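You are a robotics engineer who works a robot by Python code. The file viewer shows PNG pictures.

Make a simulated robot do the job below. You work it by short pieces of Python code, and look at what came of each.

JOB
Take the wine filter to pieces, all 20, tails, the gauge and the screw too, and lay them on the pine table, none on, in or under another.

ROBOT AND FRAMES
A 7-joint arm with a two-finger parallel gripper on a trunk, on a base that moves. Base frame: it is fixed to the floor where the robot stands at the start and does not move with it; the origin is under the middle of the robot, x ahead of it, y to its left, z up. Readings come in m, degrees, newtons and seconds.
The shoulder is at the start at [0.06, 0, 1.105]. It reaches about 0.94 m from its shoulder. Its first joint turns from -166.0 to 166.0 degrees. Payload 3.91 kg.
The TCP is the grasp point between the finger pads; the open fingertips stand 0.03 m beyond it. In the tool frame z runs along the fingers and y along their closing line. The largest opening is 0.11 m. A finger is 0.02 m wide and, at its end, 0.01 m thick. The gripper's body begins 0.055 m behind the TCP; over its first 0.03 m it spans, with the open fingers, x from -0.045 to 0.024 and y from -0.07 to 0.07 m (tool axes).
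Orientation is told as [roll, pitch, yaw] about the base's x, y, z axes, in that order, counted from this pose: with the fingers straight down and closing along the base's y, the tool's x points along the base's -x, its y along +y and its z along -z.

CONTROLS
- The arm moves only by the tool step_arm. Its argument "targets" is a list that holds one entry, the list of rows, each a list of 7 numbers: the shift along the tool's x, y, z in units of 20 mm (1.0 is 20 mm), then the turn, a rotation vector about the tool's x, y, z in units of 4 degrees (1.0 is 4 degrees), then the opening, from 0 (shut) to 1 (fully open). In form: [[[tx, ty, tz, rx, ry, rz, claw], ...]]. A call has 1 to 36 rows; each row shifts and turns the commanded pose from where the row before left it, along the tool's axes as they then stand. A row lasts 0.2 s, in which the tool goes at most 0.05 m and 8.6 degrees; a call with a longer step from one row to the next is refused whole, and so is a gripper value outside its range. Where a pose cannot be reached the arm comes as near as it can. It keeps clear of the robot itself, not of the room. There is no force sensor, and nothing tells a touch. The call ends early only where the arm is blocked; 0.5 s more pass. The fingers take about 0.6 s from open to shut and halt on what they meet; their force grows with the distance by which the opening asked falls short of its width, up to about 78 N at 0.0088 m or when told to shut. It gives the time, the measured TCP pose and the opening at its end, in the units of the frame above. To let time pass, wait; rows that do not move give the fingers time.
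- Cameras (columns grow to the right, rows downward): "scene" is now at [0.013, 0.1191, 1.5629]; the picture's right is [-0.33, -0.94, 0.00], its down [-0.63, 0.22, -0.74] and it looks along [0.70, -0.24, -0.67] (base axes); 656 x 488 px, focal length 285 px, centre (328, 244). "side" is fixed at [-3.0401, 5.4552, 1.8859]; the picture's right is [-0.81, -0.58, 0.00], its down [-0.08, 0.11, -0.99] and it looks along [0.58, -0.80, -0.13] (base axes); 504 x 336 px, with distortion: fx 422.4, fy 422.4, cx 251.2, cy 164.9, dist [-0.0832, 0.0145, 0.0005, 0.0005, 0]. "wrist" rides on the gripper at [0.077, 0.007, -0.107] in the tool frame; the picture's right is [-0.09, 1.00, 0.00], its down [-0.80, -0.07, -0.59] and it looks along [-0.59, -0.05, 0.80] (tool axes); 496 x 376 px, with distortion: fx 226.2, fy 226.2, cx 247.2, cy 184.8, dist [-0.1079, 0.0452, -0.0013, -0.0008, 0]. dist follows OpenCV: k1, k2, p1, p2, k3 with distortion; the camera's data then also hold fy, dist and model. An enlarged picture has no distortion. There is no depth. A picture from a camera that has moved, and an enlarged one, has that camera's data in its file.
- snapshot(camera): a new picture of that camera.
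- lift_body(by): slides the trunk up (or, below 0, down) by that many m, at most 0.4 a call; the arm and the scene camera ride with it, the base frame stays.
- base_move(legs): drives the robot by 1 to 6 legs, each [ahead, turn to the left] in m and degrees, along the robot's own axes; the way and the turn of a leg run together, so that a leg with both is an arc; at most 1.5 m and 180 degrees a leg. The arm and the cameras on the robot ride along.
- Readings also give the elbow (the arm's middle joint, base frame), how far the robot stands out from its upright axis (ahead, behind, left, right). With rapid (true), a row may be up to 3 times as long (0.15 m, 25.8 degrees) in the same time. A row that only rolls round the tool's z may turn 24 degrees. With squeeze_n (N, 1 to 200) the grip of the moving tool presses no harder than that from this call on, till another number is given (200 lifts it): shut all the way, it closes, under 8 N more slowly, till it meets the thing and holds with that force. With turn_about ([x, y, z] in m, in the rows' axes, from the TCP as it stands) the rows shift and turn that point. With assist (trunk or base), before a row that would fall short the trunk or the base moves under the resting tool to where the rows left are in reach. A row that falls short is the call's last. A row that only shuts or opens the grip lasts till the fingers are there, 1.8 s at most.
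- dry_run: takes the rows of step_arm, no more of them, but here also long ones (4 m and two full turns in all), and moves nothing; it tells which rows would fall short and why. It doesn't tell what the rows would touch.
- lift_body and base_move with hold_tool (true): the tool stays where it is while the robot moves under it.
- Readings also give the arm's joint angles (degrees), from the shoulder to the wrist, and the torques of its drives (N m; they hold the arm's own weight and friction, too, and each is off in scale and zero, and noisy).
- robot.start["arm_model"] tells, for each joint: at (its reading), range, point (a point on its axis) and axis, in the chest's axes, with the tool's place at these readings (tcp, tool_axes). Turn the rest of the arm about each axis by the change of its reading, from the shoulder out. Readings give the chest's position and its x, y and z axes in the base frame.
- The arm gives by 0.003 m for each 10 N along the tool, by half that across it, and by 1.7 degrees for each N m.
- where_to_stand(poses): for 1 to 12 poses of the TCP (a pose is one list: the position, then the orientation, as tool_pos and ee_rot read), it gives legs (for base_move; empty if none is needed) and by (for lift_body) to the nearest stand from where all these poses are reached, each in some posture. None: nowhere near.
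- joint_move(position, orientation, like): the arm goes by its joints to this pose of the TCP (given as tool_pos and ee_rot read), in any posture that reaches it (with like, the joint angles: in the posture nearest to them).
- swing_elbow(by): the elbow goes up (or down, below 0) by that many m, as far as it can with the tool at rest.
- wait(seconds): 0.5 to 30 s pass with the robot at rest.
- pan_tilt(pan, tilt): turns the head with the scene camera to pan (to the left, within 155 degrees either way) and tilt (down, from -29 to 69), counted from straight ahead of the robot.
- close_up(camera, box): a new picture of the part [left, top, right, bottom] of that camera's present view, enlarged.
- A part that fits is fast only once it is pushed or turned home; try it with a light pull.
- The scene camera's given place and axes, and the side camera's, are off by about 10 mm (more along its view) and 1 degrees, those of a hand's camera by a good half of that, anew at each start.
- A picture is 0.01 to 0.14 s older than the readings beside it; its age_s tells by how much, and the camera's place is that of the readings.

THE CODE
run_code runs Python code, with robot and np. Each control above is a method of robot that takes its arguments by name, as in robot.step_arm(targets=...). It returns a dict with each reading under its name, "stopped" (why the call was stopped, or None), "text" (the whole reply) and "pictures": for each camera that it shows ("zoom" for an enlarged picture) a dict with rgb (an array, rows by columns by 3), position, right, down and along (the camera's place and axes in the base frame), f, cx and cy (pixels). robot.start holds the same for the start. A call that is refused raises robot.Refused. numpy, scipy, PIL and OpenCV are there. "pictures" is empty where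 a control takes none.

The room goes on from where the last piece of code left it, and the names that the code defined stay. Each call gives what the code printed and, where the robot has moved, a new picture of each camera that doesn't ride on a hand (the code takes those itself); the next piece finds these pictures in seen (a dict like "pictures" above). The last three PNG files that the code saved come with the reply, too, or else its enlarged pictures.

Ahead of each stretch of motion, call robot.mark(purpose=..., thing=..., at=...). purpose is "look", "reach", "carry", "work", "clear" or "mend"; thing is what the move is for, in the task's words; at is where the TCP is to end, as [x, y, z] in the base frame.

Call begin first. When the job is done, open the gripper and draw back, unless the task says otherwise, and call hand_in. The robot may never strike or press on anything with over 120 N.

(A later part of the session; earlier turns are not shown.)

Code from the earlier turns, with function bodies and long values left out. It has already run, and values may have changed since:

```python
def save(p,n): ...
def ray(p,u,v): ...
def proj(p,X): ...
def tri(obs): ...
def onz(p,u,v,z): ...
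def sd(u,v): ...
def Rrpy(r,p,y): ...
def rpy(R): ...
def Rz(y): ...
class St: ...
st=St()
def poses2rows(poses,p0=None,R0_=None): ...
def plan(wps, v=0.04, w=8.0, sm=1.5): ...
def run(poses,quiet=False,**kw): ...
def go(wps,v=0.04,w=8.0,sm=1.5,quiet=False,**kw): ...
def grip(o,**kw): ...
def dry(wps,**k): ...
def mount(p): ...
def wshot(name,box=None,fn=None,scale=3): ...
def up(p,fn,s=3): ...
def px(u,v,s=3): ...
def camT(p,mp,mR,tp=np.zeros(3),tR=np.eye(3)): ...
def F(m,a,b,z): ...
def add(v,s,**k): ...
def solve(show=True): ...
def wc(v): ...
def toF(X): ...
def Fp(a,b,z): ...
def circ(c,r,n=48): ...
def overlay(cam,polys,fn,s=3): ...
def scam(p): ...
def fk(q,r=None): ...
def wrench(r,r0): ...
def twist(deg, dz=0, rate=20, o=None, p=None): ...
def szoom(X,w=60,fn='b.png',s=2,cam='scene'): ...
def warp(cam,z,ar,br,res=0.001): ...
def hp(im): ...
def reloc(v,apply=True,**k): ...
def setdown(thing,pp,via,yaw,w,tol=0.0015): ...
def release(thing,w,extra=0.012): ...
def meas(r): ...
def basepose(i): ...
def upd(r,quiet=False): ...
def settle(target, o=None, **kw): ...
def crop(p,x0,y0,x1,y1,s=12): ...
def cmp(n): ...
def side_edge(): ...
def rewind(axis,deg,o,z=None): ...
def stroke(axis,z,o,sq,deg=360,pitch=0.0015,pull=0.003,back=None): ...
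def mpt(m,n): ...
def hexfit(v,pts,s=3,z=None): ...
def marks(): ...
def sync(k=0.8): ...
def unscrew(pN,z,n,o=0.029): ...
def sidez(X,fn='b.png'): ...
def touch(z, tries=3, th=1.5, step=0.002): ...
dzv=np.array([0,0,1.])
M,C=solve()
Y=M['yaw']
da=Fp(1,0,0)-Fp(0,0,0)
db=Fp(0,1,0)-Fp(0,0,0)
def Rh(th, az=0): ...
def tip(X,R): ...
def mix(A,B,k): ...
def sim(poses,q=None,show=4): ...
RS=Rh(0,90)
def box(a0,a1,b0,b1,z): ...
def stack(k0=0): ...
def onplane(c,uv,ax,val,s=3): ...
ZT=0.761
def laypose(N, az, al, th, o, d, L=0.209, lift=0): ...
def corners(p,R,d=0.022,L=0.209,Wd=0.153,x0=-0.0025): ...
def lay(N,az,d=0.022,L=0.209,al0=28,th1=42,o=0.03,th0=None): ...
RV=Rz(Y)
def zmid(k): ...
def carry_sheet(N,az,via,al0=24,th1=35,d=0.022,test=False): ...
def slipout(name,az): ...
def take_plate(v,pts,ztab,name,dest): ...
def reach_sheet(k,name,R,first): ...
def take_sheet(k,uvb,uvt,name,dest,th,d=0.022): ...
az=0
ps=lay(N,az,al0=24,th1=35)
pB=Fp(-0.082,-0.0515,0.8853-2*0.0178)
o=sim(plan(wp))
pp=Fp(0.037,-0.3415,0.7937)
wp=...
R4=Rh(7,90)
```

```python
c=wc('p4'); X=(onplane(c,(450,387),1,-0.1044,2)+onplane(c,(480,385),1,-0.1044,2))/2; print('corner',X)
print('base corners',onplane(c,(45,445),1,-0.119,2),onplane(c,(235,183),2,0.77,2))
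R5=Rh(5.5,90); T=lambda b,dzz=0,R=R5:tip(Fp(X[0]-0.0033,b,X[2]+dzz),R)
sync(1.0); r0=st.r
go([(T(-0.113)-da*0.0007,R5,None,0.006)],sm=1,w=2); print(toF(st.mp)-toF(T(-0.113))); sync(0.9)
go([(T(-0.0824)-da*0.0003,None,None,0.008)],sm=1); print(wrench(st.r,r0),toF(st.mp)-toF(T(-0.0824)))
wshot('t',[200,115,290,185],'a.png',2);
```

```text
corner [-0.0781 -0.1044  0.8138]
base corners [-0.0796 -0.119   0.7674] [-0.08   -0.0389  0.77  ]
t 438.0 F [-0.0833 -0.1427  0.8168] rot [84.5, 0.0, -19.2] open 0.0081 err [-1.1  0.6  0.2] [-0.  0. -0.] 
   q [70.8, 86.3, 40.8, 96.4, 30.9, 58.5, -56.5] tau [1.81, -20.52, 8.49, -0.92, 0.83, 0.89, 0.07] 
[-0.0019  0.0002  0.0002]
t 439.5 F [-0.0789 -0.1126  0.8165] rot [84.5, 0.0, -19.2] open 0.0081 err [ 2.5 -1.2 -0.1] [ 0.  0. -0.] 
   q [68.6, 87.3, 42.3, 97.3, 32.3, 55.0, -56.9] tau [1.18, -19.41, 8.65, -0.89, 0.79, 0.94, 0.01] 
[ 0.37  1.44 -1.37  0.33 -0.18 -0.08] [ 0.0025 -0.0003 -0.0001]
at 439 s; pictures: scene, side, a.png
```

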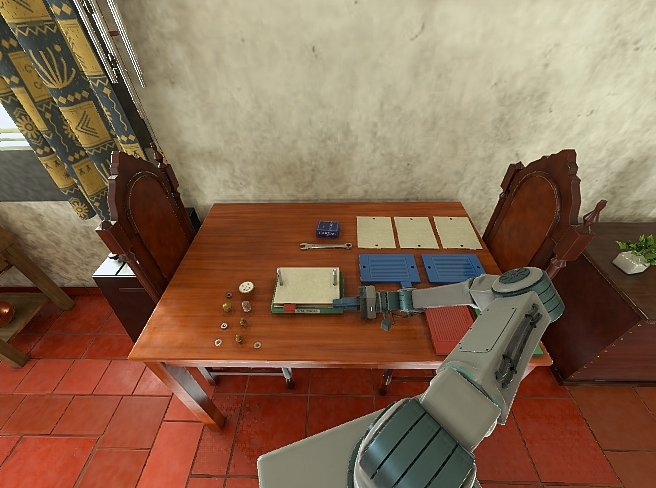

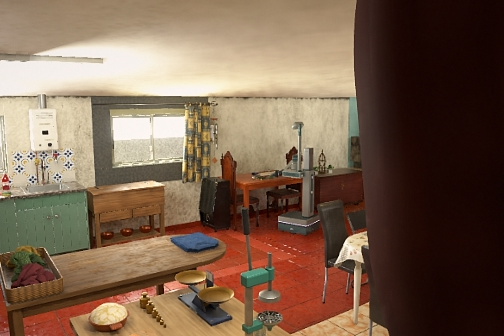

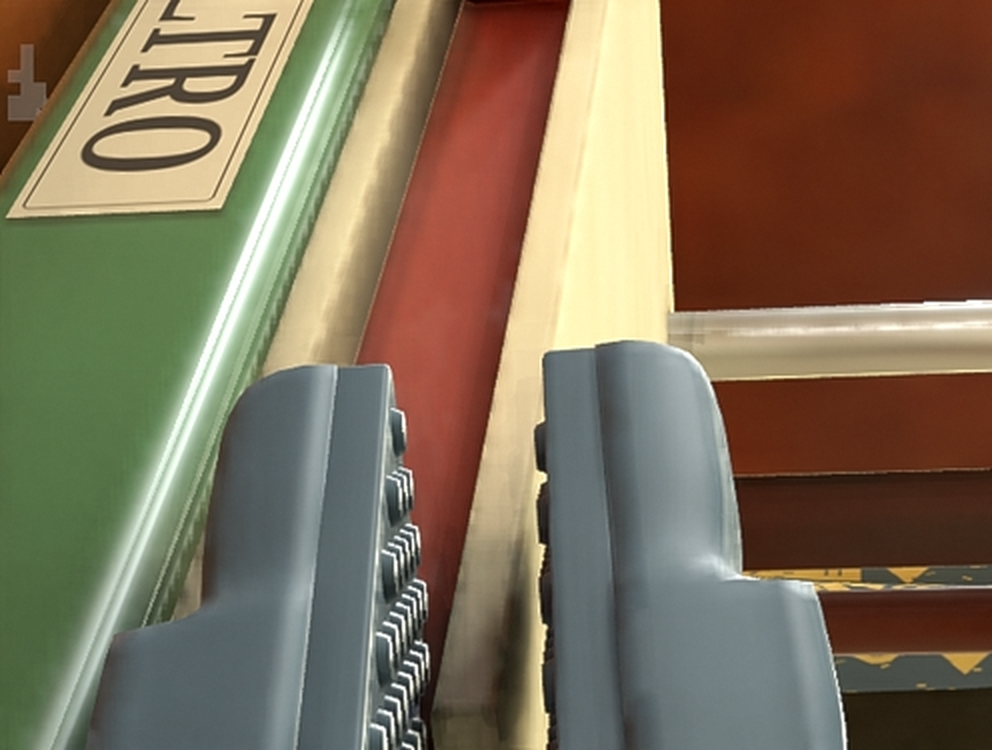

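```python
d=0.022; G=st.p-st.R[:,2]*(d/2-0.03); PG=lambda z,R:G+dzv*z+R[:,2]*(d/2-0.03)
Ra,Rb=Rh(4,90),Rh(2.3,90)
run([(PG(0.003,Ra),Ra,0.0065),(PG(0.007,Rb),Rb,0.005),(PG(0.007,Rb),Rb,0)],squeeze_n=70); rfree=st.r; assert 0.002<st.r['opening']<0.005
N=(0.2,0.25); az=25
robot.mark(purpose='carry',thing='fourth filter sheet',at=list(laypose(N,az,7,35,0.03,0.022)[0]))
go([(PG(0.022,RS),RS,None,0.005),(PG(0.085,RS),None,None,0.007),(PG(0.104,RS),None,None,0.012)],sm=1,w=2); print(wrench(st.r,rfree))
z=szoom(Fp(0,0,0.88),20,'c.png',1,'side')
for N,az in [((0.2,0.25),25),((0.17,0.27),30)]:
    print(corners(*laypose(N,az,0,0,0,0.022)[:2]))
    via=[(st.p+dzv*0.03+da*0.02,Rh(2,86),None),(Fp(0.08,0.09,1.0),Rh(16,55),None),(laypose(N,az,24,24,0,0.022)[0]+dzv*0.11-db*0.02,Rh(23,az+3),None)]
    carry_sheet(N,az,via,test=True)
```

```text
t 440.5 F [-0.081  -0.1122  0.8219] rot [87.7, 0.1, -19.1] open 0.0032 err [ 0.7 -0.1 -0.7] [0.  0.1 0.1] 
   q [69.3, 88.7, 42.9, 96.7, 32.6, 57.5, -57.2] tau [1.21, -19.23, 8.7, -1.24, 0.75, 1.01, 0.02] 
t 443.9 F [-0.0807 -0.1109  0.9176] rot [90.2, -0.1, -19.1] open 0.0032 err [ 1.4  1.1 -1.2] [ 0.2 -0.2  0.1] 
   q [73.0, 79.3, 48.8, 105.7, 36.9, 57.0, -53.6] tau [1.51, -18.58, 9.34, -1.26, 0.86, 0.95, -0.03] 
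[ 0.34  0.49 -0.31  0.17 -0.13 -0.19]
[[0.2011 0.2477 0.7628]
 [0.3905 0.3361 0.7628]
 [0.2657 0.1091 0.7628]
 [0.4551 0.1974 0.7628]]
[0.925 0.935 0.94  0.939 0.938 0.938 0.938 0.939 0.938 0.931 0.92  0.909 0.897 0.887 0.87  0.841 0.808 0.784 0.773 0.769]
every row is in reach
min [  4.  75.  49.  38.  12. -43. -68.] max [ 73. 112. 108. 110.  64.  56. -32.] end [  4. 111. 107.  38.  27. -37. -44.] maxstep 15.0 elbow [-0.1935 -0.0658  0.9794]
[[ 73.  78.  49. 106.  38.  56. -53.]
 [ 71.  76.  57. 109.  49.  38. -54.]
 [ 65.  84.  72. 109.  64.   9. -64.]
 [ 53. 105.  95. 101.  49. -27. -61.]
 [ 34. 109. 104.  85.  31. -40. -49.]
 [ 16. 107. 108.  60.  21. -42. -39.]
 [  9. 111. 108.  48.  12. -37. -32.]
 [  5. 111. 107.  39.  25. -37. -42.]]
[[0.1713 0.2678 0.7628]
 [0.3522 0.3723 0.7628]
 [0.2478 0.1353 0.7628]
 [0.4287 0.2398 0.7628]]
[0.924 0.934 0.94  0.939 0.938 0.938 0.938 0.939 0.938 0.932 0.92  0.909 0.898 0.887 0.869 0.841 0.808 0.784 0.773 0.769]
every row is in reach
min [  7.  75.  50.  47.  14. -43. -68.] max [ 73. 113. 107. 110.  65.  56. -35.] end [  7. 112. 105.  47.  28. -39. -44.] maxstep 16.0 elbow [-0.1908 -0.0838  0.9701]
[[ 73.  78.  50. 106.  38.  56. -53.]
 [ 70.  76.  58. 109.  50.  37. -54.]
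 [ 64.  86.  74. 108.  65.   5. -65.]
 [ 50. 106.  97. 100.  46. -30. -59.]
 [ 31. 109. 104.  83.  30. -41. -48.]
 [ 15. 109. 107.  62.  20. -41. -39.]
 [ 10. 113. 106.  53.  14. -37. -35.]
 [  7. 112. 105.  47.  28. -39. -44.]]
at 444 s; pictures: scene, side, c.png
```

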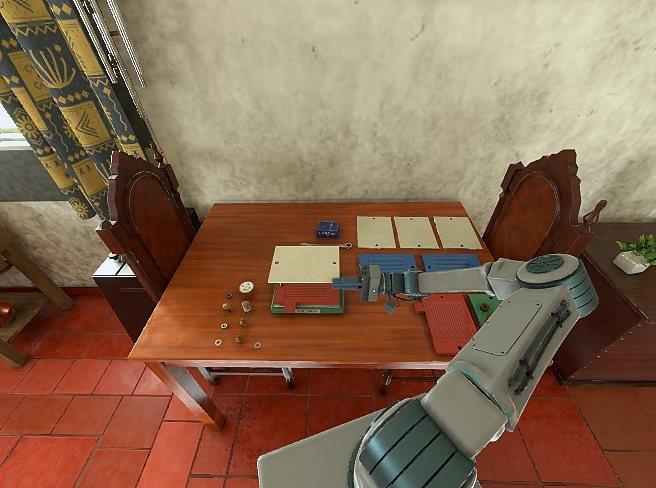

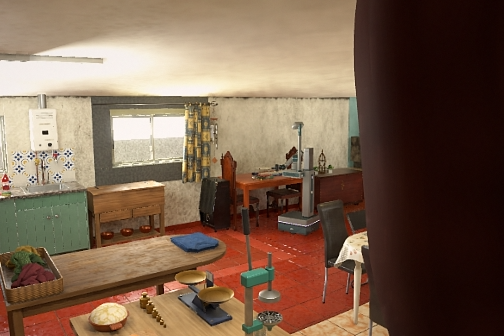

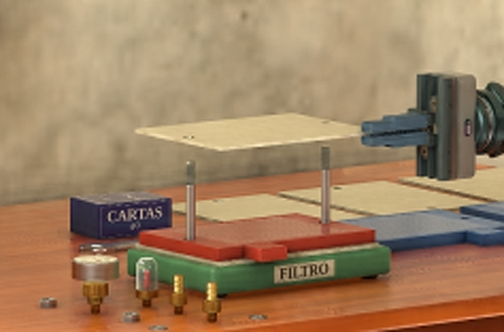

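```python
def segd(p,a,b): t=np.clip((p-a)@(b-a)/((b-a)@(b-a)),0,1); return np.linalg.norm(a+t*(b-a)-p)
OBS={'rodL':Fp(0,0.0895,0.8945),'rodR':Fp(0,-0.0895,0.8945),'gaugeB':Fp(0.024,0.215,0.803),'gaugeL':Fp(0.01,0.238,0.803),'gaugeC':Fp(0,0.215,0.803),'glass':Fp(-0.07,0.2,0.811),'screw':Fp(-0.07,0.265,0.792),'tail':Fp(-0.125,0.2,0.8)}
def boxd(p,P,R,lo,hi): x=R.T@(p-P); return np.linalg.norm(np.maximum(0,np.maximum(np.array(lo)-x,x-np.array(hi))))
def clear(ps,qs):
    ch=np.array(st.r['chest position']); out={}
    for (P,R,o),q in zip(ps,qs):
        pt=fk(q)[3]+ch; el,wr=pt[3],pt[5]
        for k,p in OBS.items():
            d=min(segd(p,el,wr)-0.048,np.linalg.norm(p-wr)-0.06,segd(p,wr,P-R[:,2]*0.1)-0.04,boxd(p,P,R,(-0.045,-0.058,-0.11),(0.024,0.058,-0.055)),np.linalg.norm(p-(P+R@[0.08,0.007,-0.115]))-0.025)
            out[k]=min(out.get(k,9),round(d,3))
    return out
def trial(N,az,via,al0=24,th1=35):
    P0=laypose(N,az,al0,al0,0,0.022); h=Rh(0,az)[:,2]; E=laypose(N,az,7,th1,0.03,0.022)
    wp=via+[(P0[0]+dzv*0.03,P0[1],None),P0,E,(E[0]-h*0.027,None,None),(E[0]-h*0.04+dzv*0.015,None,None)]
    ps=plan(wp,v=0.035,w=6,sm=1); qs=sim(ps); cs=np.array([corners(p,R) for p,R,o in ps]); print('  ',clear(ps,qs),cs[:,:,2].min(1).round(2)[:18])
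for N,az in [((0.17,0.27),30),((0.15,0.31),22),((0.19,0.25),10)]:
    print(N,az); P0=laypose(N,az,24,24,0,0.022)[0]
    trial(N,az,[(st.p+dzv*0.03+da*0.02,Rh(2,86),None),(Fp(0.08,0.09,1.0),Rh(16,55),None),(P0+dzv*0.11-db*0.02,Rh(23,az+3),None)])
    trial(N,az,[(st.p+dzv*0.04,Rh(8,88),None),(Fp(0.02,0.13,1.04),Rh(35,75),None),(P0+dzv*0.12,Rh(38,az+15),None)])
```

```text
(0.17, 0.27) 30
min [  8.  75.  50.  49.  13. -48. -67.] max [ 74. 115. 107. 110.  65.  55. -34.] end [ 16. 115. 103.  64.  23. -48. -39.] maxstep 15.0 elbow [-0.1854 -0.1351  0.9532]
   {'rodL': np.float64(0.008), 'rodR': np.float64(0.028), 'gaugeB': np.float64(0.021), 'gaugeL': np.float64(0.035), 'gaugeC': np.float64(0.036), 'glass': np.float64(0.079), 'screw': np.float64(0.109), 'tail': np.float64(0.122)} [0.93 0.94 0.94 0.94 0.94 0.94 0.94 0.94 0.94 0.93 0.92 0.91 0.9  0.89 0.87 0.84 0.8  0.77]
min [-12.  47.  -1.  49.  24. -26. -52.] max [ 74.  86.  57. 113.  54.  55.  32.] end [  3.  80.  37.  64.  39. -25.  20.] maxstep 21.0 elbow [-0.1719 -0.0664  1.1404]
   {'rodL': np.float64(0.029), 'rodR': np.float64(0.057), 'gaugeB': np.float64(0.021), 'gaugeL': np.float64(0.035), 'gaugeC': np.float64(0.036), 'glass': np.float64(0.079), 'screw': np.float64(0.109), 'tail': np.float64(0.122)} [0.92 0.93 0.93 0.92 0.92 0.92 0.92 0.92 0.92 0.91 0.9  0.89 0.88 0.87 0.86 0.85 0.83 0.82]
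(0.15, 0.31) 22
min [ -1.  75.  50.  42.   4. -56. -68.] max [ 74. 116. 110. 110.  65.  55. -24.] end [  6. 116. 108.  59.  13. -56. -30.] maxstep 15.0 elbow [-0.2011 -0.0789  0.9501]
   {'rodL': np.float64(0.059), 'rodR': np.float64(0.028), 'gaugeB': np.float64(0.02), 'gaugeL': np.float64(0.022), 'gaugeC': np.float64(0.034), 'glass': np.float64(0.068), 'screw': np.float64(0.076), 'tail': np.float64(0.099)} [0.93 0.94 0.94 0.94 0.94 0.94 0.94 0.94 0.94 0.93 0.92 0.91 0.9  0.89 0.87 0.84 0.81 0.77]
min [-26.  47. -23.  42.  38. -21. -52.] max [ 74.  85.  57. 113.  84.  55.  48.] end [-23.  76.  -4.  59.  61. -16.  45.] maxstep 21.0 elbow [-0.251   0.0617  1.1588]
   {'rodL': np.float64(0.094), 'rodR': np.float64(0.056), 'gaugeB': np.float64(0.02), 'gaugeL': np.float64(0.022), 'gaugeC': np.float64(0.034), 'glass': np.float64(0.068), 'screw': np.float64(0.076), 'tail': np.float64(0.103)} [0.92 0.93 0.92 0.92 0.92 0.92 0.92 0.92 0.92 0.91 0.9  0.89 0.88 0.87 0.86 0.85 0.84 0.82]
(0.19, 0.25) 10
min [ -0.  75.  50.  37.   1. -61. -67.] max [ 74. 116. 112. 110.  65.  55. -18.] end [  7. 116. 111.  55.   9. -61. -24.] maxstep 15.0 elbow [-0.1991 -0.0828  0.9517]
   {'rodL': np.float64(0.034), 'rodR': np.float64(0.029), 'gaugeB': np.float64(0.03), 'gaugeL': np.float64(0.037), 'gaugeC': np.float64(0.046), 'glass': np.float64(0.076), 'screw': np.float64(0.099), 'tail': np.float64(0.114)} [0.93 0.94 0.94 0.94 0.94 0.94 0.94 0.94 0.94 0.93 0.92 0.91 0.9  0.89 0.88 0.87 0.84 0.81]
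min [-43.  47. -80.  38.  38.   1. -52.] max [ 74. 102.  57. 113.  79.  55. 111.] end [-43.  93. -62.  55.  79.  11.  86.] maxstep 24.0 elbow [-0.3243  0.1264  1.0705]
   {'rodL': np.float64(0.071), 'rodR': np.float64(0.057), 'gaugeB': np.float64(0.03), 'gaugeL': np.float64(0.037), 'gaugeC': np.float64(0.046), 'glass': np.float64(0.076), 'screw': np.float64(0.099), 'tail': np.float64(0.115)} [0.92 0.93 0.93 0.92 0.92 0.92 0.92 0.92 0.92 0.91 0.91 0.9  0.89 0.88 0.87 0.86 0.85 0.84]
at 444 s; pictures: none, as the robot has not moved
```

```python
N=(0.157,0.307); az=22; P0=laypose(N,az,24,24,0,0.022)[0]
via=[(st.p+dzv*0.04,Rh(8,88),None),(Fp(0.02,0.13,1.04),Rh(35,75),None),(P0+dzv*0.12,Rh(38,az+15),None)]
trial(N,az,via)
carry_sheet(N,az,via)
sync(0.9); ps=lay(N,az,al0=24,th1=35)
print(robot.dry_run(targets=[poses2rows(ps)])['text'])
h=Rh(0,az)[:,2]; E=ps[-1]; p2=ps+[(E[0]-h*0.027,E[1],0.03),(E[0]-h*0.04+dzv*0.015,E[1],0.03)]; print(clear(p2,sim(p2)))
z=szoom(Fp(0.1,0.25,0.85),30,'c.png',2,'side')
```

```text
min [-26.  47. -23.  40.  38. -19. -52.] max [ 74.  86.  57. 113.  90.  55.  49.] end [-25.  77.  -7.  58.  62. -14.  47.] maxstep 26.0 elbow [-0.254   0.0659  1.1544]
   {'rodL': np.float64(0.09), 'rodR': np.float64(0.056), 'gaugeB': np.float64(0.023), 'gaugeL': np.float64(0.025), 'gaugeC': np.float64(0.037), 'glass': np.float64(0.069), 'screw': np.float64(0.082), 'tail': np.float64(0.107)} [0.92 0.93 0.92 0.92 0.92 0.92 0.92 0.92 0.92 0.91 0.9  0.89 0.88 0.87 0.86 0.85 0.84 0.82]
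[0.921 0.924 0.926 0.924 0.921 0.919 0.917 0.916 0.915 0.914 0.91  0.9   0.889 0.878 0.867 0.856 0.845 0.834 0.821 0.808 0.796 0.783 0.772 0.769]
every row is in reach
min [-25.  48. -21.  37.  37. -19. -53.] max [ 74.  87.  57. 113.  95.  56.  49.] end [-19.  87.   2.  37.  95. -15.   2.] maxstep 22.0 elbow [-0.2335  0.0461  1.0868]
t 449.0 F [0.1694 0.3095 0.8575] rot [66.1, 0.1, -87.2] open 0.0032 err [ 1.  -2.3  0.7] [ 0.1 -0.1 -0. ] 
   q [-20.4, 81.1, -0.2, 47.0, 51.1, -20.5, 48.3] tau [1.06, -28.75, 1.02, -10.15, -0.12, -0.73, 0.0] 
every row is in reach
min [-23.  77.  -6.  37.  52. -20.   3.] max [-19.  87.   5.  58.  92. -13.  48.] end [-23.  77.  -4.  58.  61. -15.  44.] maxstep 34.0 elbow [-0.2486  0.0603  1.155 ]
{'rodL': np.float64(0.088), 'rodR': np.float64(0.234), 'gaugeB': np.float64(0.019), 'gaugeL': np.float64(0.022), 'gaugeC': np.float64(0.036), 'glass': np.float64(0.065), 'screw': np.float64(0.081), 'tail': np.float64(0.103)}
at 449 s; pictures: scene, side, c.png
```

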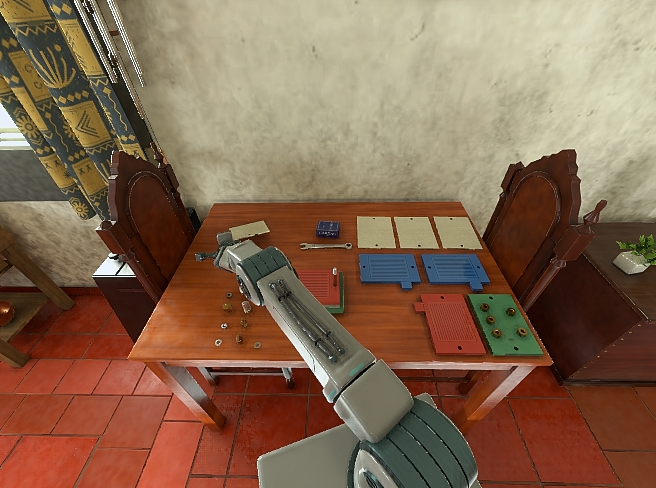

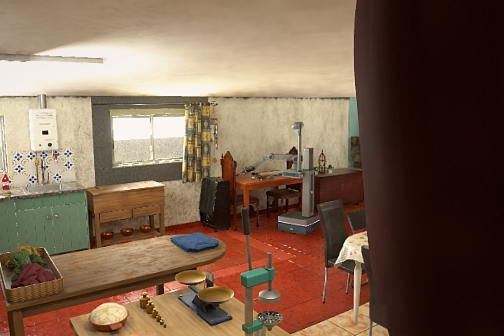

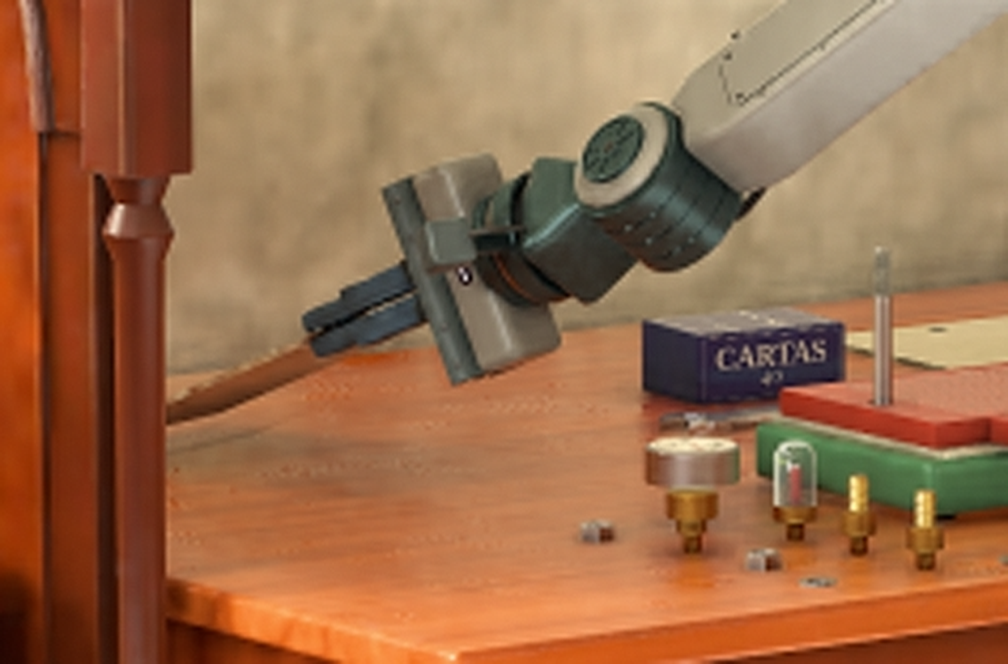

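```python
run(ps); wshot('t',[60,0,440,280],'a.png',1)
robot.mark(purpose='clear',thing='fourth filter sheet',at=list(st.p-h*0.032+dzv*0.03))
go([(st.p-h*0.026,None,None,0.006),(st.p-h*0.032+dzv*0.025,None,None,0.015)],sm=1); wshot('t2',[60,0,440,280],'b.png',1)
pB=Fp(-0.082,0.0525,0.8853-3*0.0178)
for wp in ([(st.p+dzv*0.07,Rh(45,32),None),(Fp(0.03,0.19,0.975),Rh(68,62),0.04),(Fp(-0.075,0.075,0.965),Rh(88,88),0.05),(pB+dzv*0.08,RV,None),(pB+dzv*0.028,None,None,0.02)],
 [(st.p+dzv*0.07,Rh(48,22),None),(Fp(0.03,0.19,0.975),Rh(75,45),0.04),(Fp(-0.075,0.075,0.965),Rh(90,85),0.05),(pB+dzv*0.08,RV,None),(pB+dzv*0.028,None,None,0.02)]):
    dry(wp); o=sim(plan(wp)); print(o[::3].round())
```

```text
t 452.1 F [0.1595 0.3095 0.8026] rot [55.1, 0.1, -87.2] open 0.03 err [-0.3  1.3 -0. ] [ 0.1 -0.1 -0. ] 
   q [-19.1, 87.0, 3.9, 37.5, 93.0, -15.7, 3.4] tau [1.35, -28.66, 1.41, -10.24, -0.22, 0.04, 0.06] 
t 454.1 F [0.1292 0.2974 0.8293] rot [55.1, 0.0, -87.1] open 0.0299 err [-1.   1.5  1.6] [ 0.  -0.1  0.1] 
   q [-24.0, 76.6, -5.9, 56.3, 68.3, -13.5, 38.7] tau [1.69, -27.3, 0.55, -9.28, 0.07, -0.48, -0.02] 
every row is in reach
min [ -25.   54.   -9.   57.   77.  -58. -108.] max [ 30.  75.  60. 104. 129.  -9.  31.] end [  27.   60.   52.  103.  118.  -51. -105.] maxstep 44.0 elbow [-0.1882 -0.2103  1.2736]
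[[ -25.   75.   -9.   57.   77.   -9.   31.]
 [   1.   66.   36.   65.  115.  -25.  -54.]
 [  16.   62.   54.   77.  126.  -42.  -85.]
 [  25.   56.   59.   90.  129.  -54. -101.]
 [  30.   55.   58.  102.  125.  -56. -108.]
 [  27.   59.   52.  103.  119.  -51. -106.]]
every row is in reach
min [ -25.   49.   -9.   54.   87.  -56. -111.] max [ 25.  75.  52. 104. 137. -10.  22.] end [  23.   56.   45.  103.  124.  -46. -109.] maxstep 41.0 elbow [-0.1981 -0.1893  1.2929]
[[ -25.   75.   -9.   56.   87.  -10.   22.]
 [  -6.   65.   26.   61.  126.  -31.  -48.]
 [   8.   57.   42.   73.  136.  -48.  -74.]
 [  17.   52.   48.   86.  137.  -53.  -93.]
 [  24.   49.   52.   99.  134.  -56. -109.]
 [  24.   54.   47.  104.  126.  -48. -110.]]
at 454 s; pictures: scene, side, a.png, b.png
```

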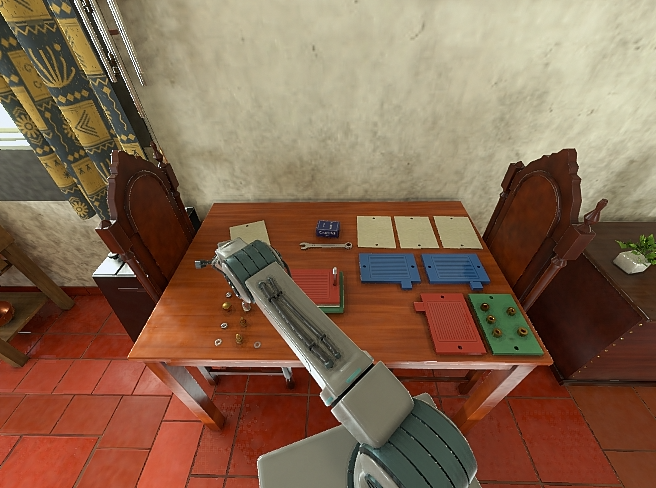

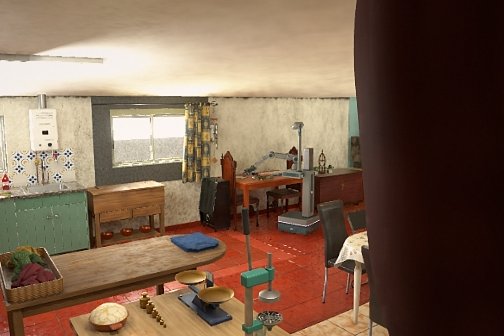

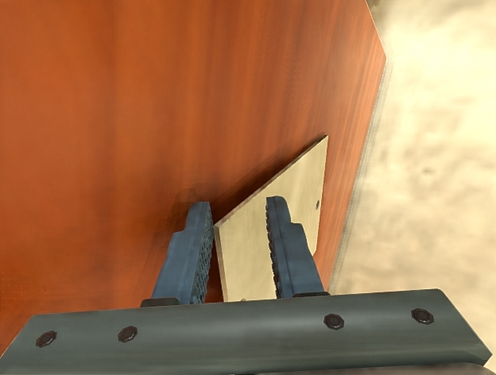

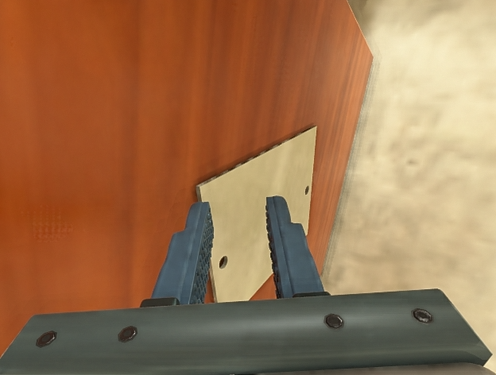

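```python
for uv in [(198,185),(316,126),(223,262),(307,190)]: print(toF(onz(wc('t2'),*uv,ZT+0.003)))
wp=[(st.p+dzv*0.06+db*0.005,Rh(37,40),None),(Fp(0.07,0.25,0.955),Rh(52,70),0.04),(Fp(-0.07,0.09,0.97),Rh(84,88),0.05),(pB+dzv*0.1,RV,None),(pB+dzv*0.028,None,None,0.02)]
dry(wp); ps=plan(wp); o=sim(ps); print(o[::3].round(),clear(ps,o))
if o[-1][5]>0 and min(clear(ps,o).values())>0.015:
    robot.mark(purpose='reach',thing='fourth plate',at=list(pB)); go(wp)
    wshot('b4',[130,70,400,260]); overlay(wc('b4'),[box(-0.099,-0.069,0.0355,0.0695,0.8118),box(-M['Ha'],M['Ha'],-M['Hb'],M['Hb'],0.8133)],'a.png',2)
```

```text
[0.1702 0.3143 0.764 ]
[0.3674 0.3818 0.764 ]
[0.211  0.2462 0.764 ]
[0.3815 0.3052 0.764 ]
every row is in reach
min [-23.  37.  -4.  57.   2. -12.  27.] max [ -3.  75.  15. 104.  63.  42.  43.] end [-11.  45.  -2. 103.   2.  31.  27.] maxstep 14.0 elbow [-0.2723 -0.0464  1.344 ]
[[-23.  75.  -4.  57.  63. -12.  41.]
 [ -9.  66.  13.  64.  35.   2.  37.]
 [ -3.  58.  15.  69.  27.  24.  29.]
 [ -5.  46.   9.  84.  18.  35.  27.]
 [ -9.  37.   1.  98.   7.  42.  27.]
 [-11.  40.  -2. 104.   2.  36.  27.]
 [-11.  45.  -2. 103.   2.  31.  27.]] {'rodL': np.float64(0.042), 'rodR': np.float64(0.094), 'gaugeB': np.float64(0.045), 'gaugeL': np.float64(0.047), 'gaugeC': np.float64(0.057), 'glass': np.float64(0.094), 'screw': np.float64(0.099), 'tail': np.float64(0.128)}
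t 458.3 F [-0.0821  0.0517  0.8596] rot [0.1, 0.1, -19.2] open 0.0496 err [-0.4 -0.8 -0.3] [ 0.1  0.1 -0. ] 
   q [-11.2, 45.4, -2.1, 103.5, 3.2, 31.3, 26.2] tau [1.59, -21.07, 1.44, -6.46, 0.2, 0.01, 0.0]
at 458 s; pictures: scene, side, a.png
```

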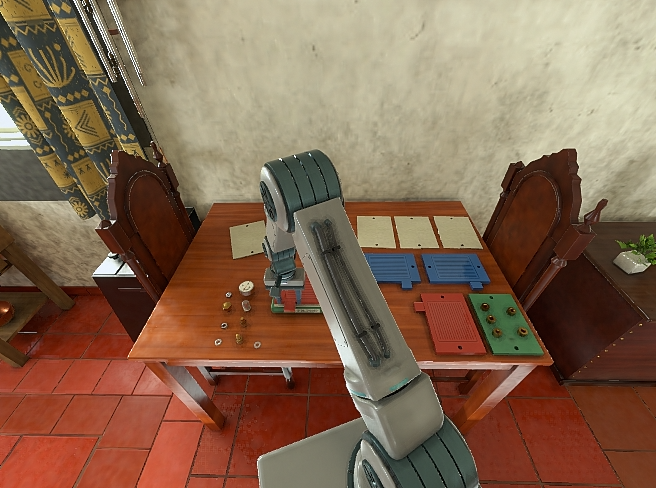

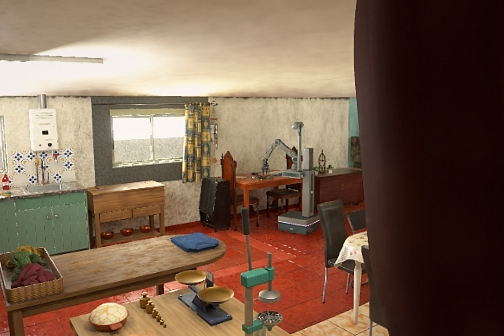

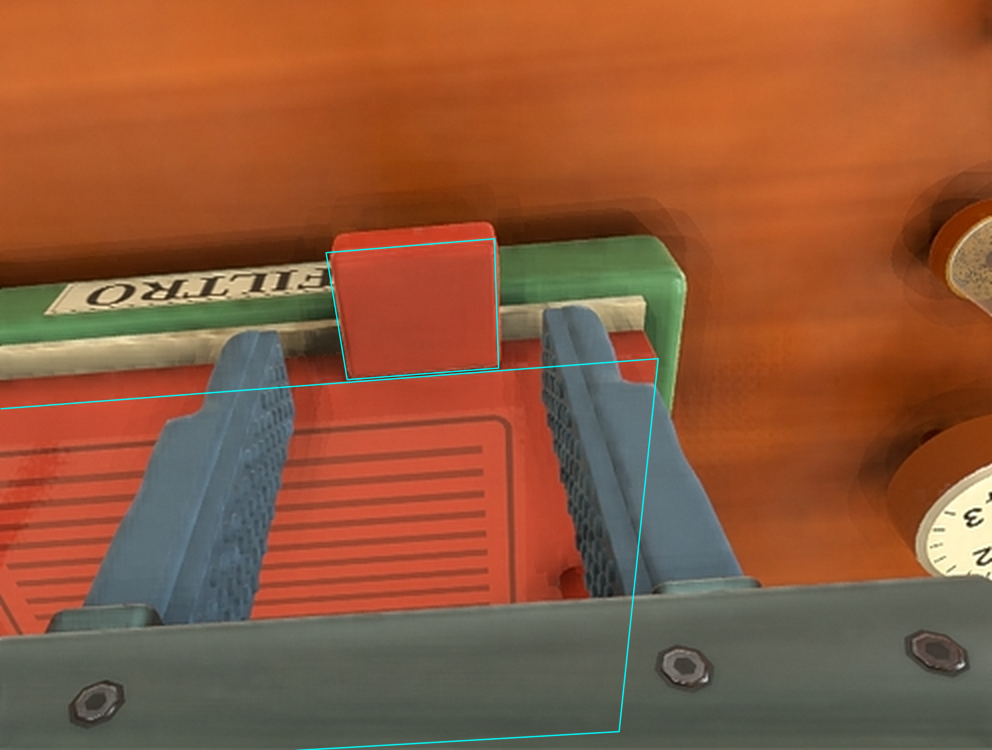

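```python
def T2(obs): X,e=tri([(wc(v),*px(*uv,s)) for v,uv,s in obs]); return toF(X).round(4),np.round(e,4)
print('label top right',*T2([('p3',(203,183),2),('b4',(47,316),2)]))
print('label bot right',*T2([('p3',(92,188),2),('b4',(68,283),2)]))
print('label top left',*T2([('p3',(279,36),2),('b3',(771,220),2)]))
print('label bot left',*T2([('p3',(192,38),2),('b3',(757,195),2)]))
print('s5 top right',*T2([('p3',(192,402),2),('b3',(216,293),2)]))
print('s5 top right',*T2([('p2',(35,426),2),('b3',(216,293),2)]))
print('label top right',*T2([('p2',(68,207),2),('b4',(47,316),2)]))
wshot('b4z',[270,100,370,175],'a.png',2)
z=robot.close_up(camera='side',box=[255,170,270,181])['pictures']['zoom']; u,v=proj(z,Fp(0,0.06,0.795))[0]; crop(z,int(u)-110,int(v)-55,int(u)+110,int(v)+35,6).save('b.png')
```

```text
label top right [-0.0789 -0.0388  0.788 ] [0.0003 0.0003]
label bot right [-0.0797 -0.0395  0.7707] [0.0004 0.0004]
label top left [-0.0796  0.0376  0.7889] [0. 0.]
label bot left [-0.0797  0.0403  0.7709] [0. 0.]
s5 top right [-0.0757 -0.1038  0.7985] [0.0004 0.0004]
s5 top right [-0.0754 -0.1037  0.7996] [0.0012 0.0012]
label top right [-0.0789 -0.038   0.7901] [0.0012 0.0012]
at 458 s; pictures: a.png, b.png
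```

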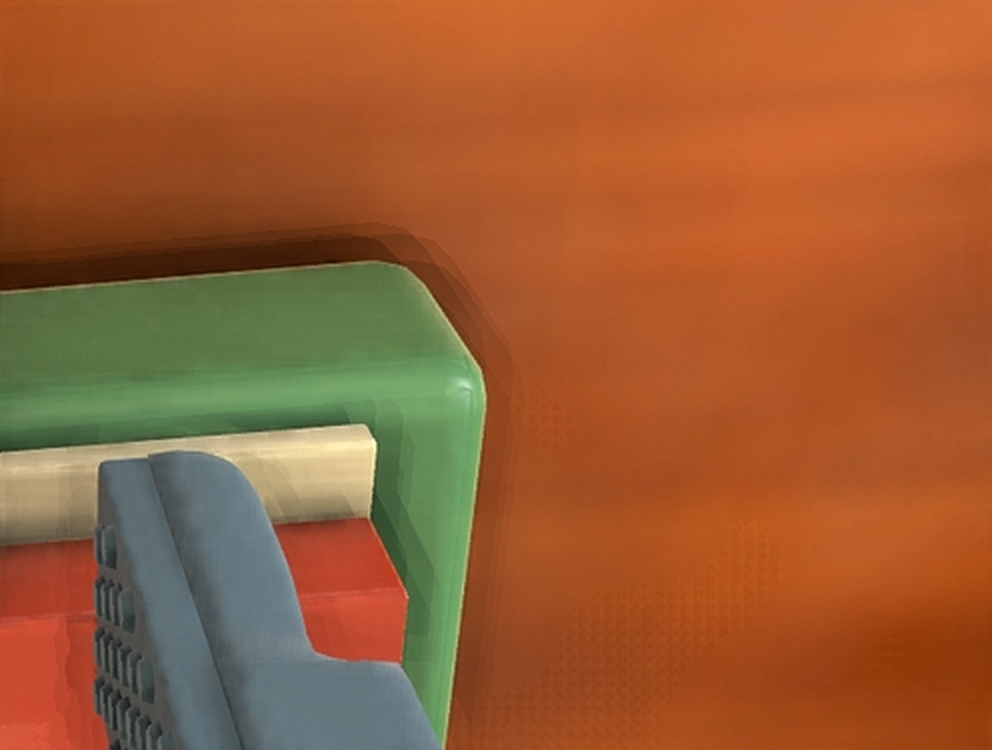

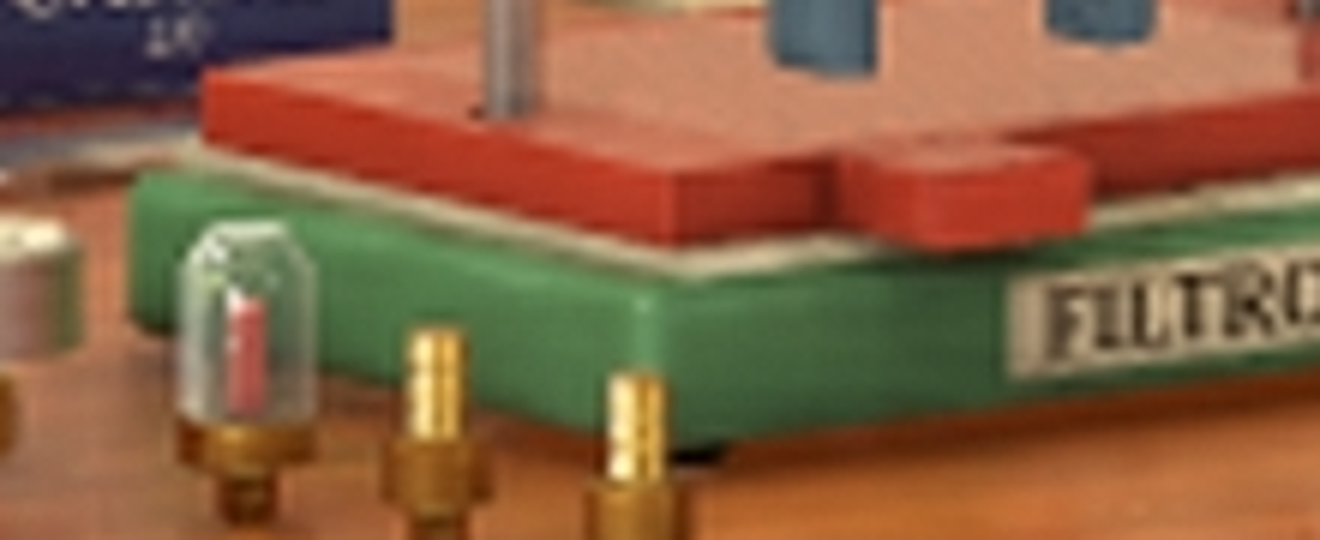

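```python
s=robot.snapshot(camera='scene')
from PIL import Image
Image.fromarray(s['pictures']['scene']['rgb']).resize((1312,976),Image.LANCZOS).save('ov.png')
print(toF(st.mp), st.o)
```

```text
[-0.0821  0.0517  0.8596] 0.05
at 458 s; pictures: ov.png
```

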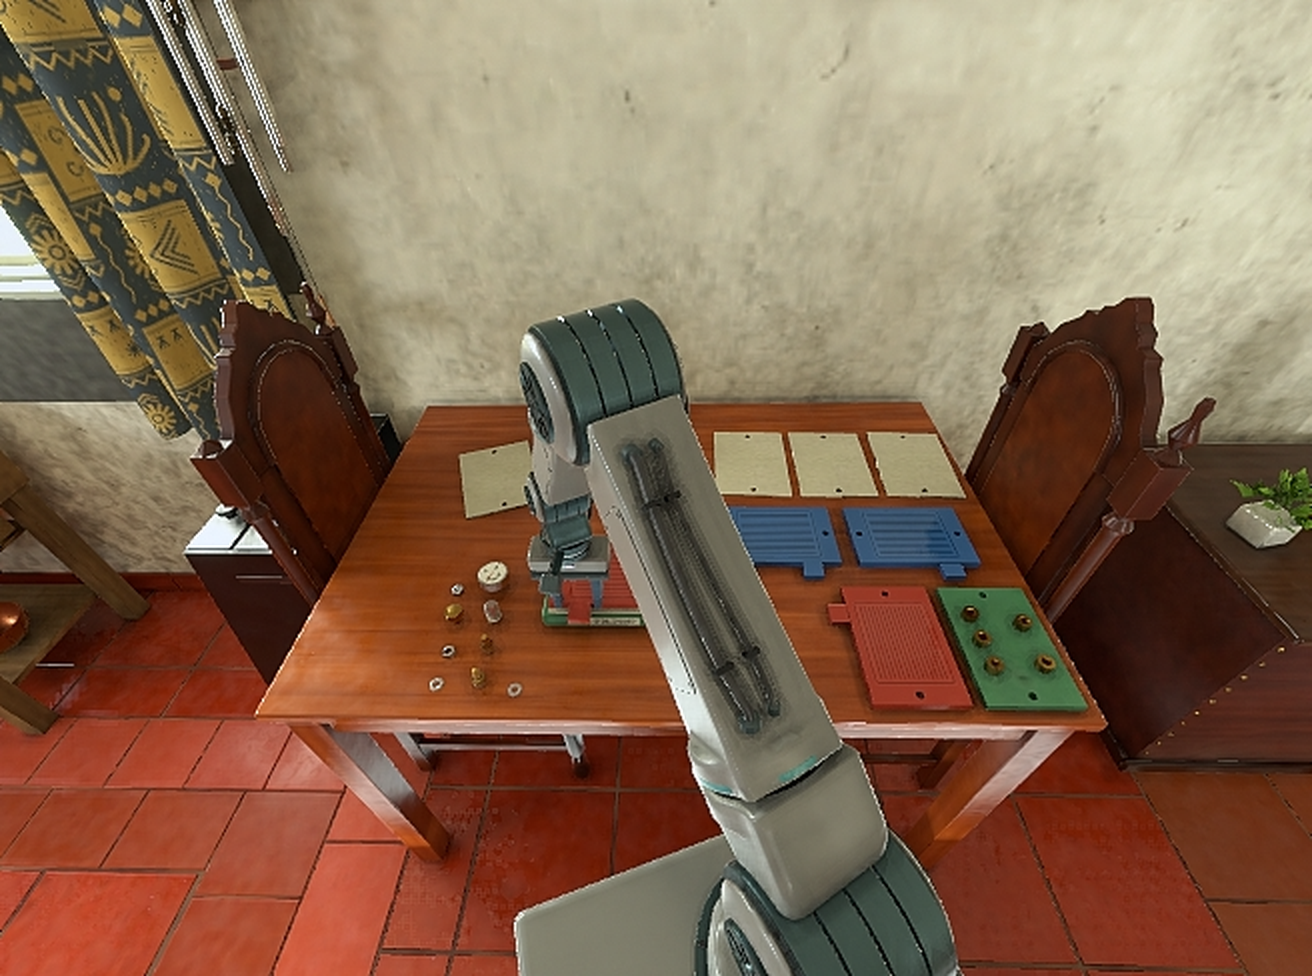

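```python
R4=Rz(Y+90)
pp=Fp(-0.1335,0.338,0.7937)
top=Fp(-0.082,0.0535,0.9455)
wp=[(Fp(-0.10,0.20,0.945),Rz(Y+45),None),(pp+dzv*0.07,R4,None),(pp+dzv*0.008,None,None,0.015)]
dry([(top,None,None)]+wp,v=0.035,w=7,sm=2)
o=sim(plan([(top,None,None)]+wp,v=0.035,w=7,sm=2))
def platepoly(tcp,rot,z=0.775):
    c,s_=np.cos(np.radians(rot)),np.sin(np.radians(rot)); Rr=np.array([[c,-s_],[s_,c]])
    pts=np.array([(-0.069,-0.104),(0.069,-0.104),(0.069,0.104),(-0.069,0.104),(-0.069,0.0705),(-0.099,0.0705),(-0.099,0.0365),(-0.069,0.0365),(-0.069,-0.104)])-[-0.082,0.0535]
    return [Fp(*(Rr@p+tcp),z) for p in pts]
overlay(scam(s['pictures']['scene']),[platepoly(np.array([-0.1335,0.338]),90)],'ov.png',2)
```

```text
every row is in reach
min [-26.  37.  -3.  60. -20.  32. -27.] max [-11.  71.  17. 104.   3.  55.  27.] end [-26.  71.  16.  60. -20.  52. -26.] maxstep 5.0 elbow [-0.2773  0.0776  1.1949]
at 458 s; pictures: scene, side, ov.png
```

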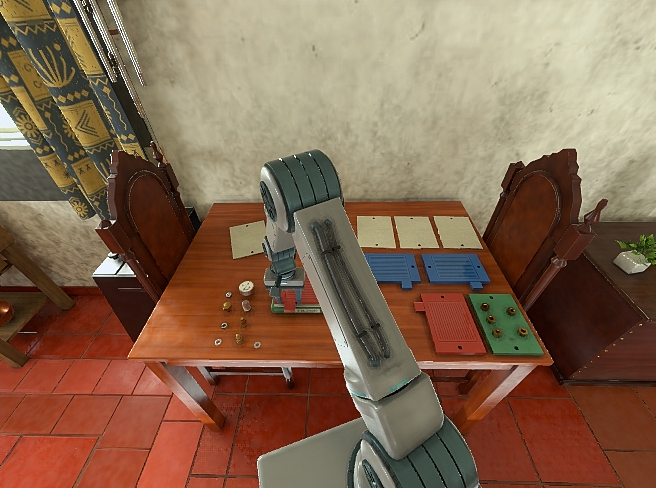

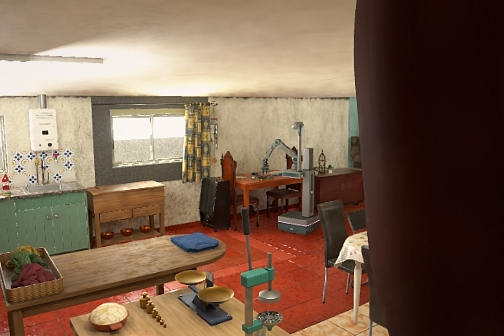

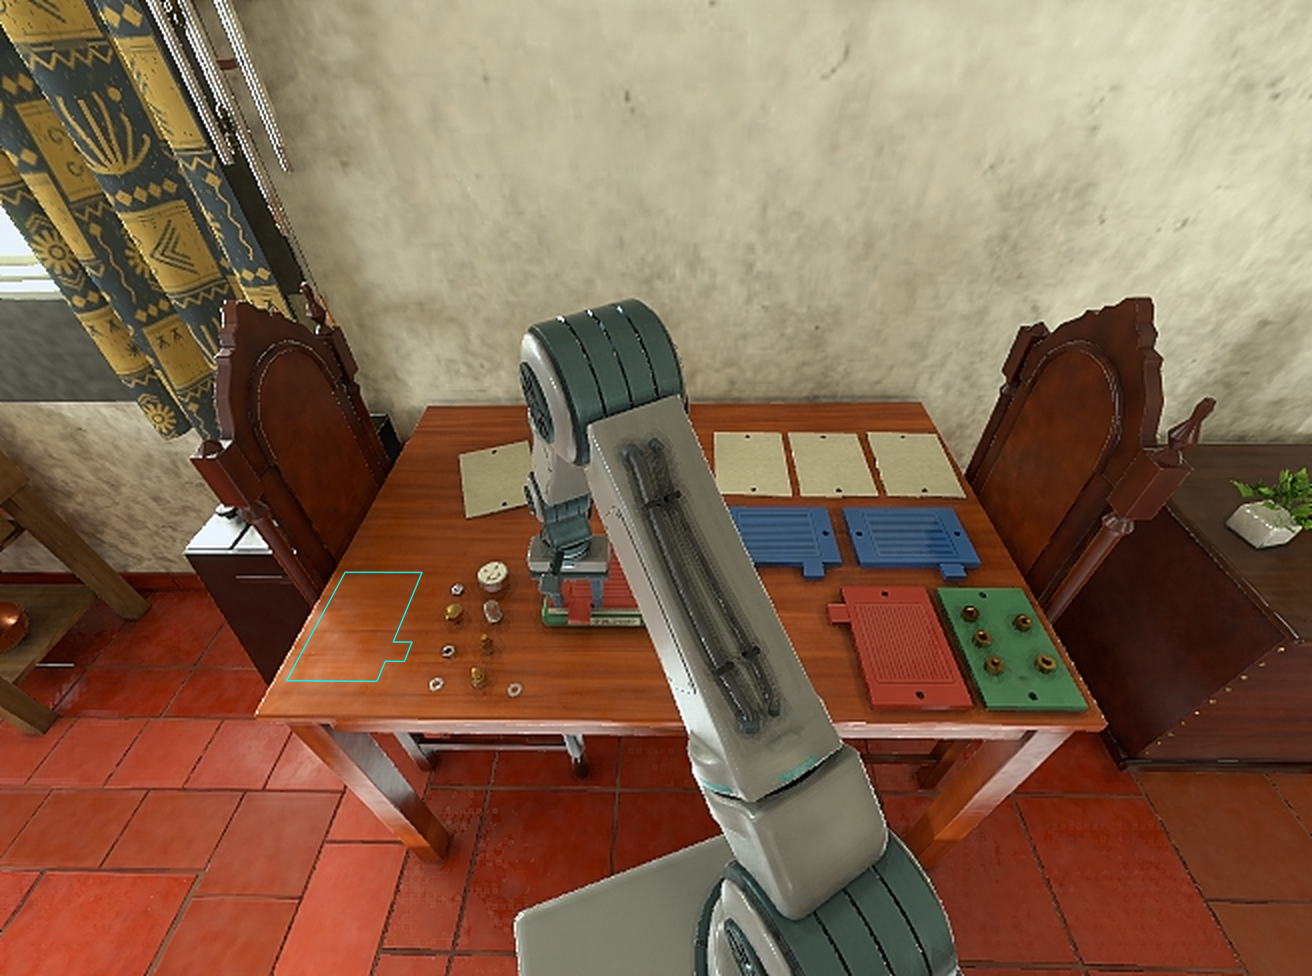

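```python
pp=Fp(-0.1335,0.326,0.7937)
take_plate('b4',[(331,256),(496,243),(349,376),(499,363)],0.8118,'fourth plate',pp)
wshot('l4',fn='a.png',scale=2)
z=szoom(Fp(0,0,0.86),w=40,fn='b.png',cam='side')
```

```text
[-0.0981  0.0365 -0.098   0.0699 -0.0698  0.0361 -0.0702  0.0697]
t 459.5 F [-0.0813  0.0547  0.8325] rot [0.1, 0.0, -19.2] open 0.0496 err [1.2 1.4 0.4] [ 0.1 -0.  -0. ] 
   q [-11.3, 48.8, -2.0, 102.4, 3.4, 28.9, 26.3] tau [1.78, -21.08, 1.25, -6.66, 0.16, 0.15, -0.01] 
[0.0007 0.0017 0.0004]
t 460.6 F [-0.0824  0.0527  0.8343] rot [0.1, 0.0, -19.3] open 0.0339 err [0.4 0.9 2.5] [ 0.1 -0.  -0.1] 
   q [-11.3, 48.6, -2.0, 102.8, 3.4, 28.7, 26.3] tau [0.73, -20.94, 1.25, -6.99, -0.03, 0.18, -0.02] 
[ 1.23  1.88 -0.34 -0.88  0.22  0.  ]
t 462.3 F [-0.0835  0.0528  0.8634] rot [0.1, 0.2, -19.1] open 0.0339 err [-0.5  1.3  1.6] [0.2 0.2 0.1] 
   q [-11.5, 45.0, -2.2, 103.5, 3.3, 31.7, 26.3] tau [1.64, -22.18, 1.43, -7.62, 0.03, 0.05, -0.02] 
[ 1.57  0.74  1.86 -0.32  0.2   0.02] -1.1000000000000014
t 464.8 F [-0.0833  0.0553  0.9451] rot [0.1, 0.2, -19.1] open 0.0339 err [ 0.4  3.7 -0.4] [0.2 0.2 0.1] 
   q [-10.6, 35.9, -0.8, 103.2, 0.9, 41.0, 28.5] tau [1.18, -20.17, 1.45, -8.8, 0.07, 0.02, 0.01]
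at 465 s; pictures: scene, side, a.png, b.png
```

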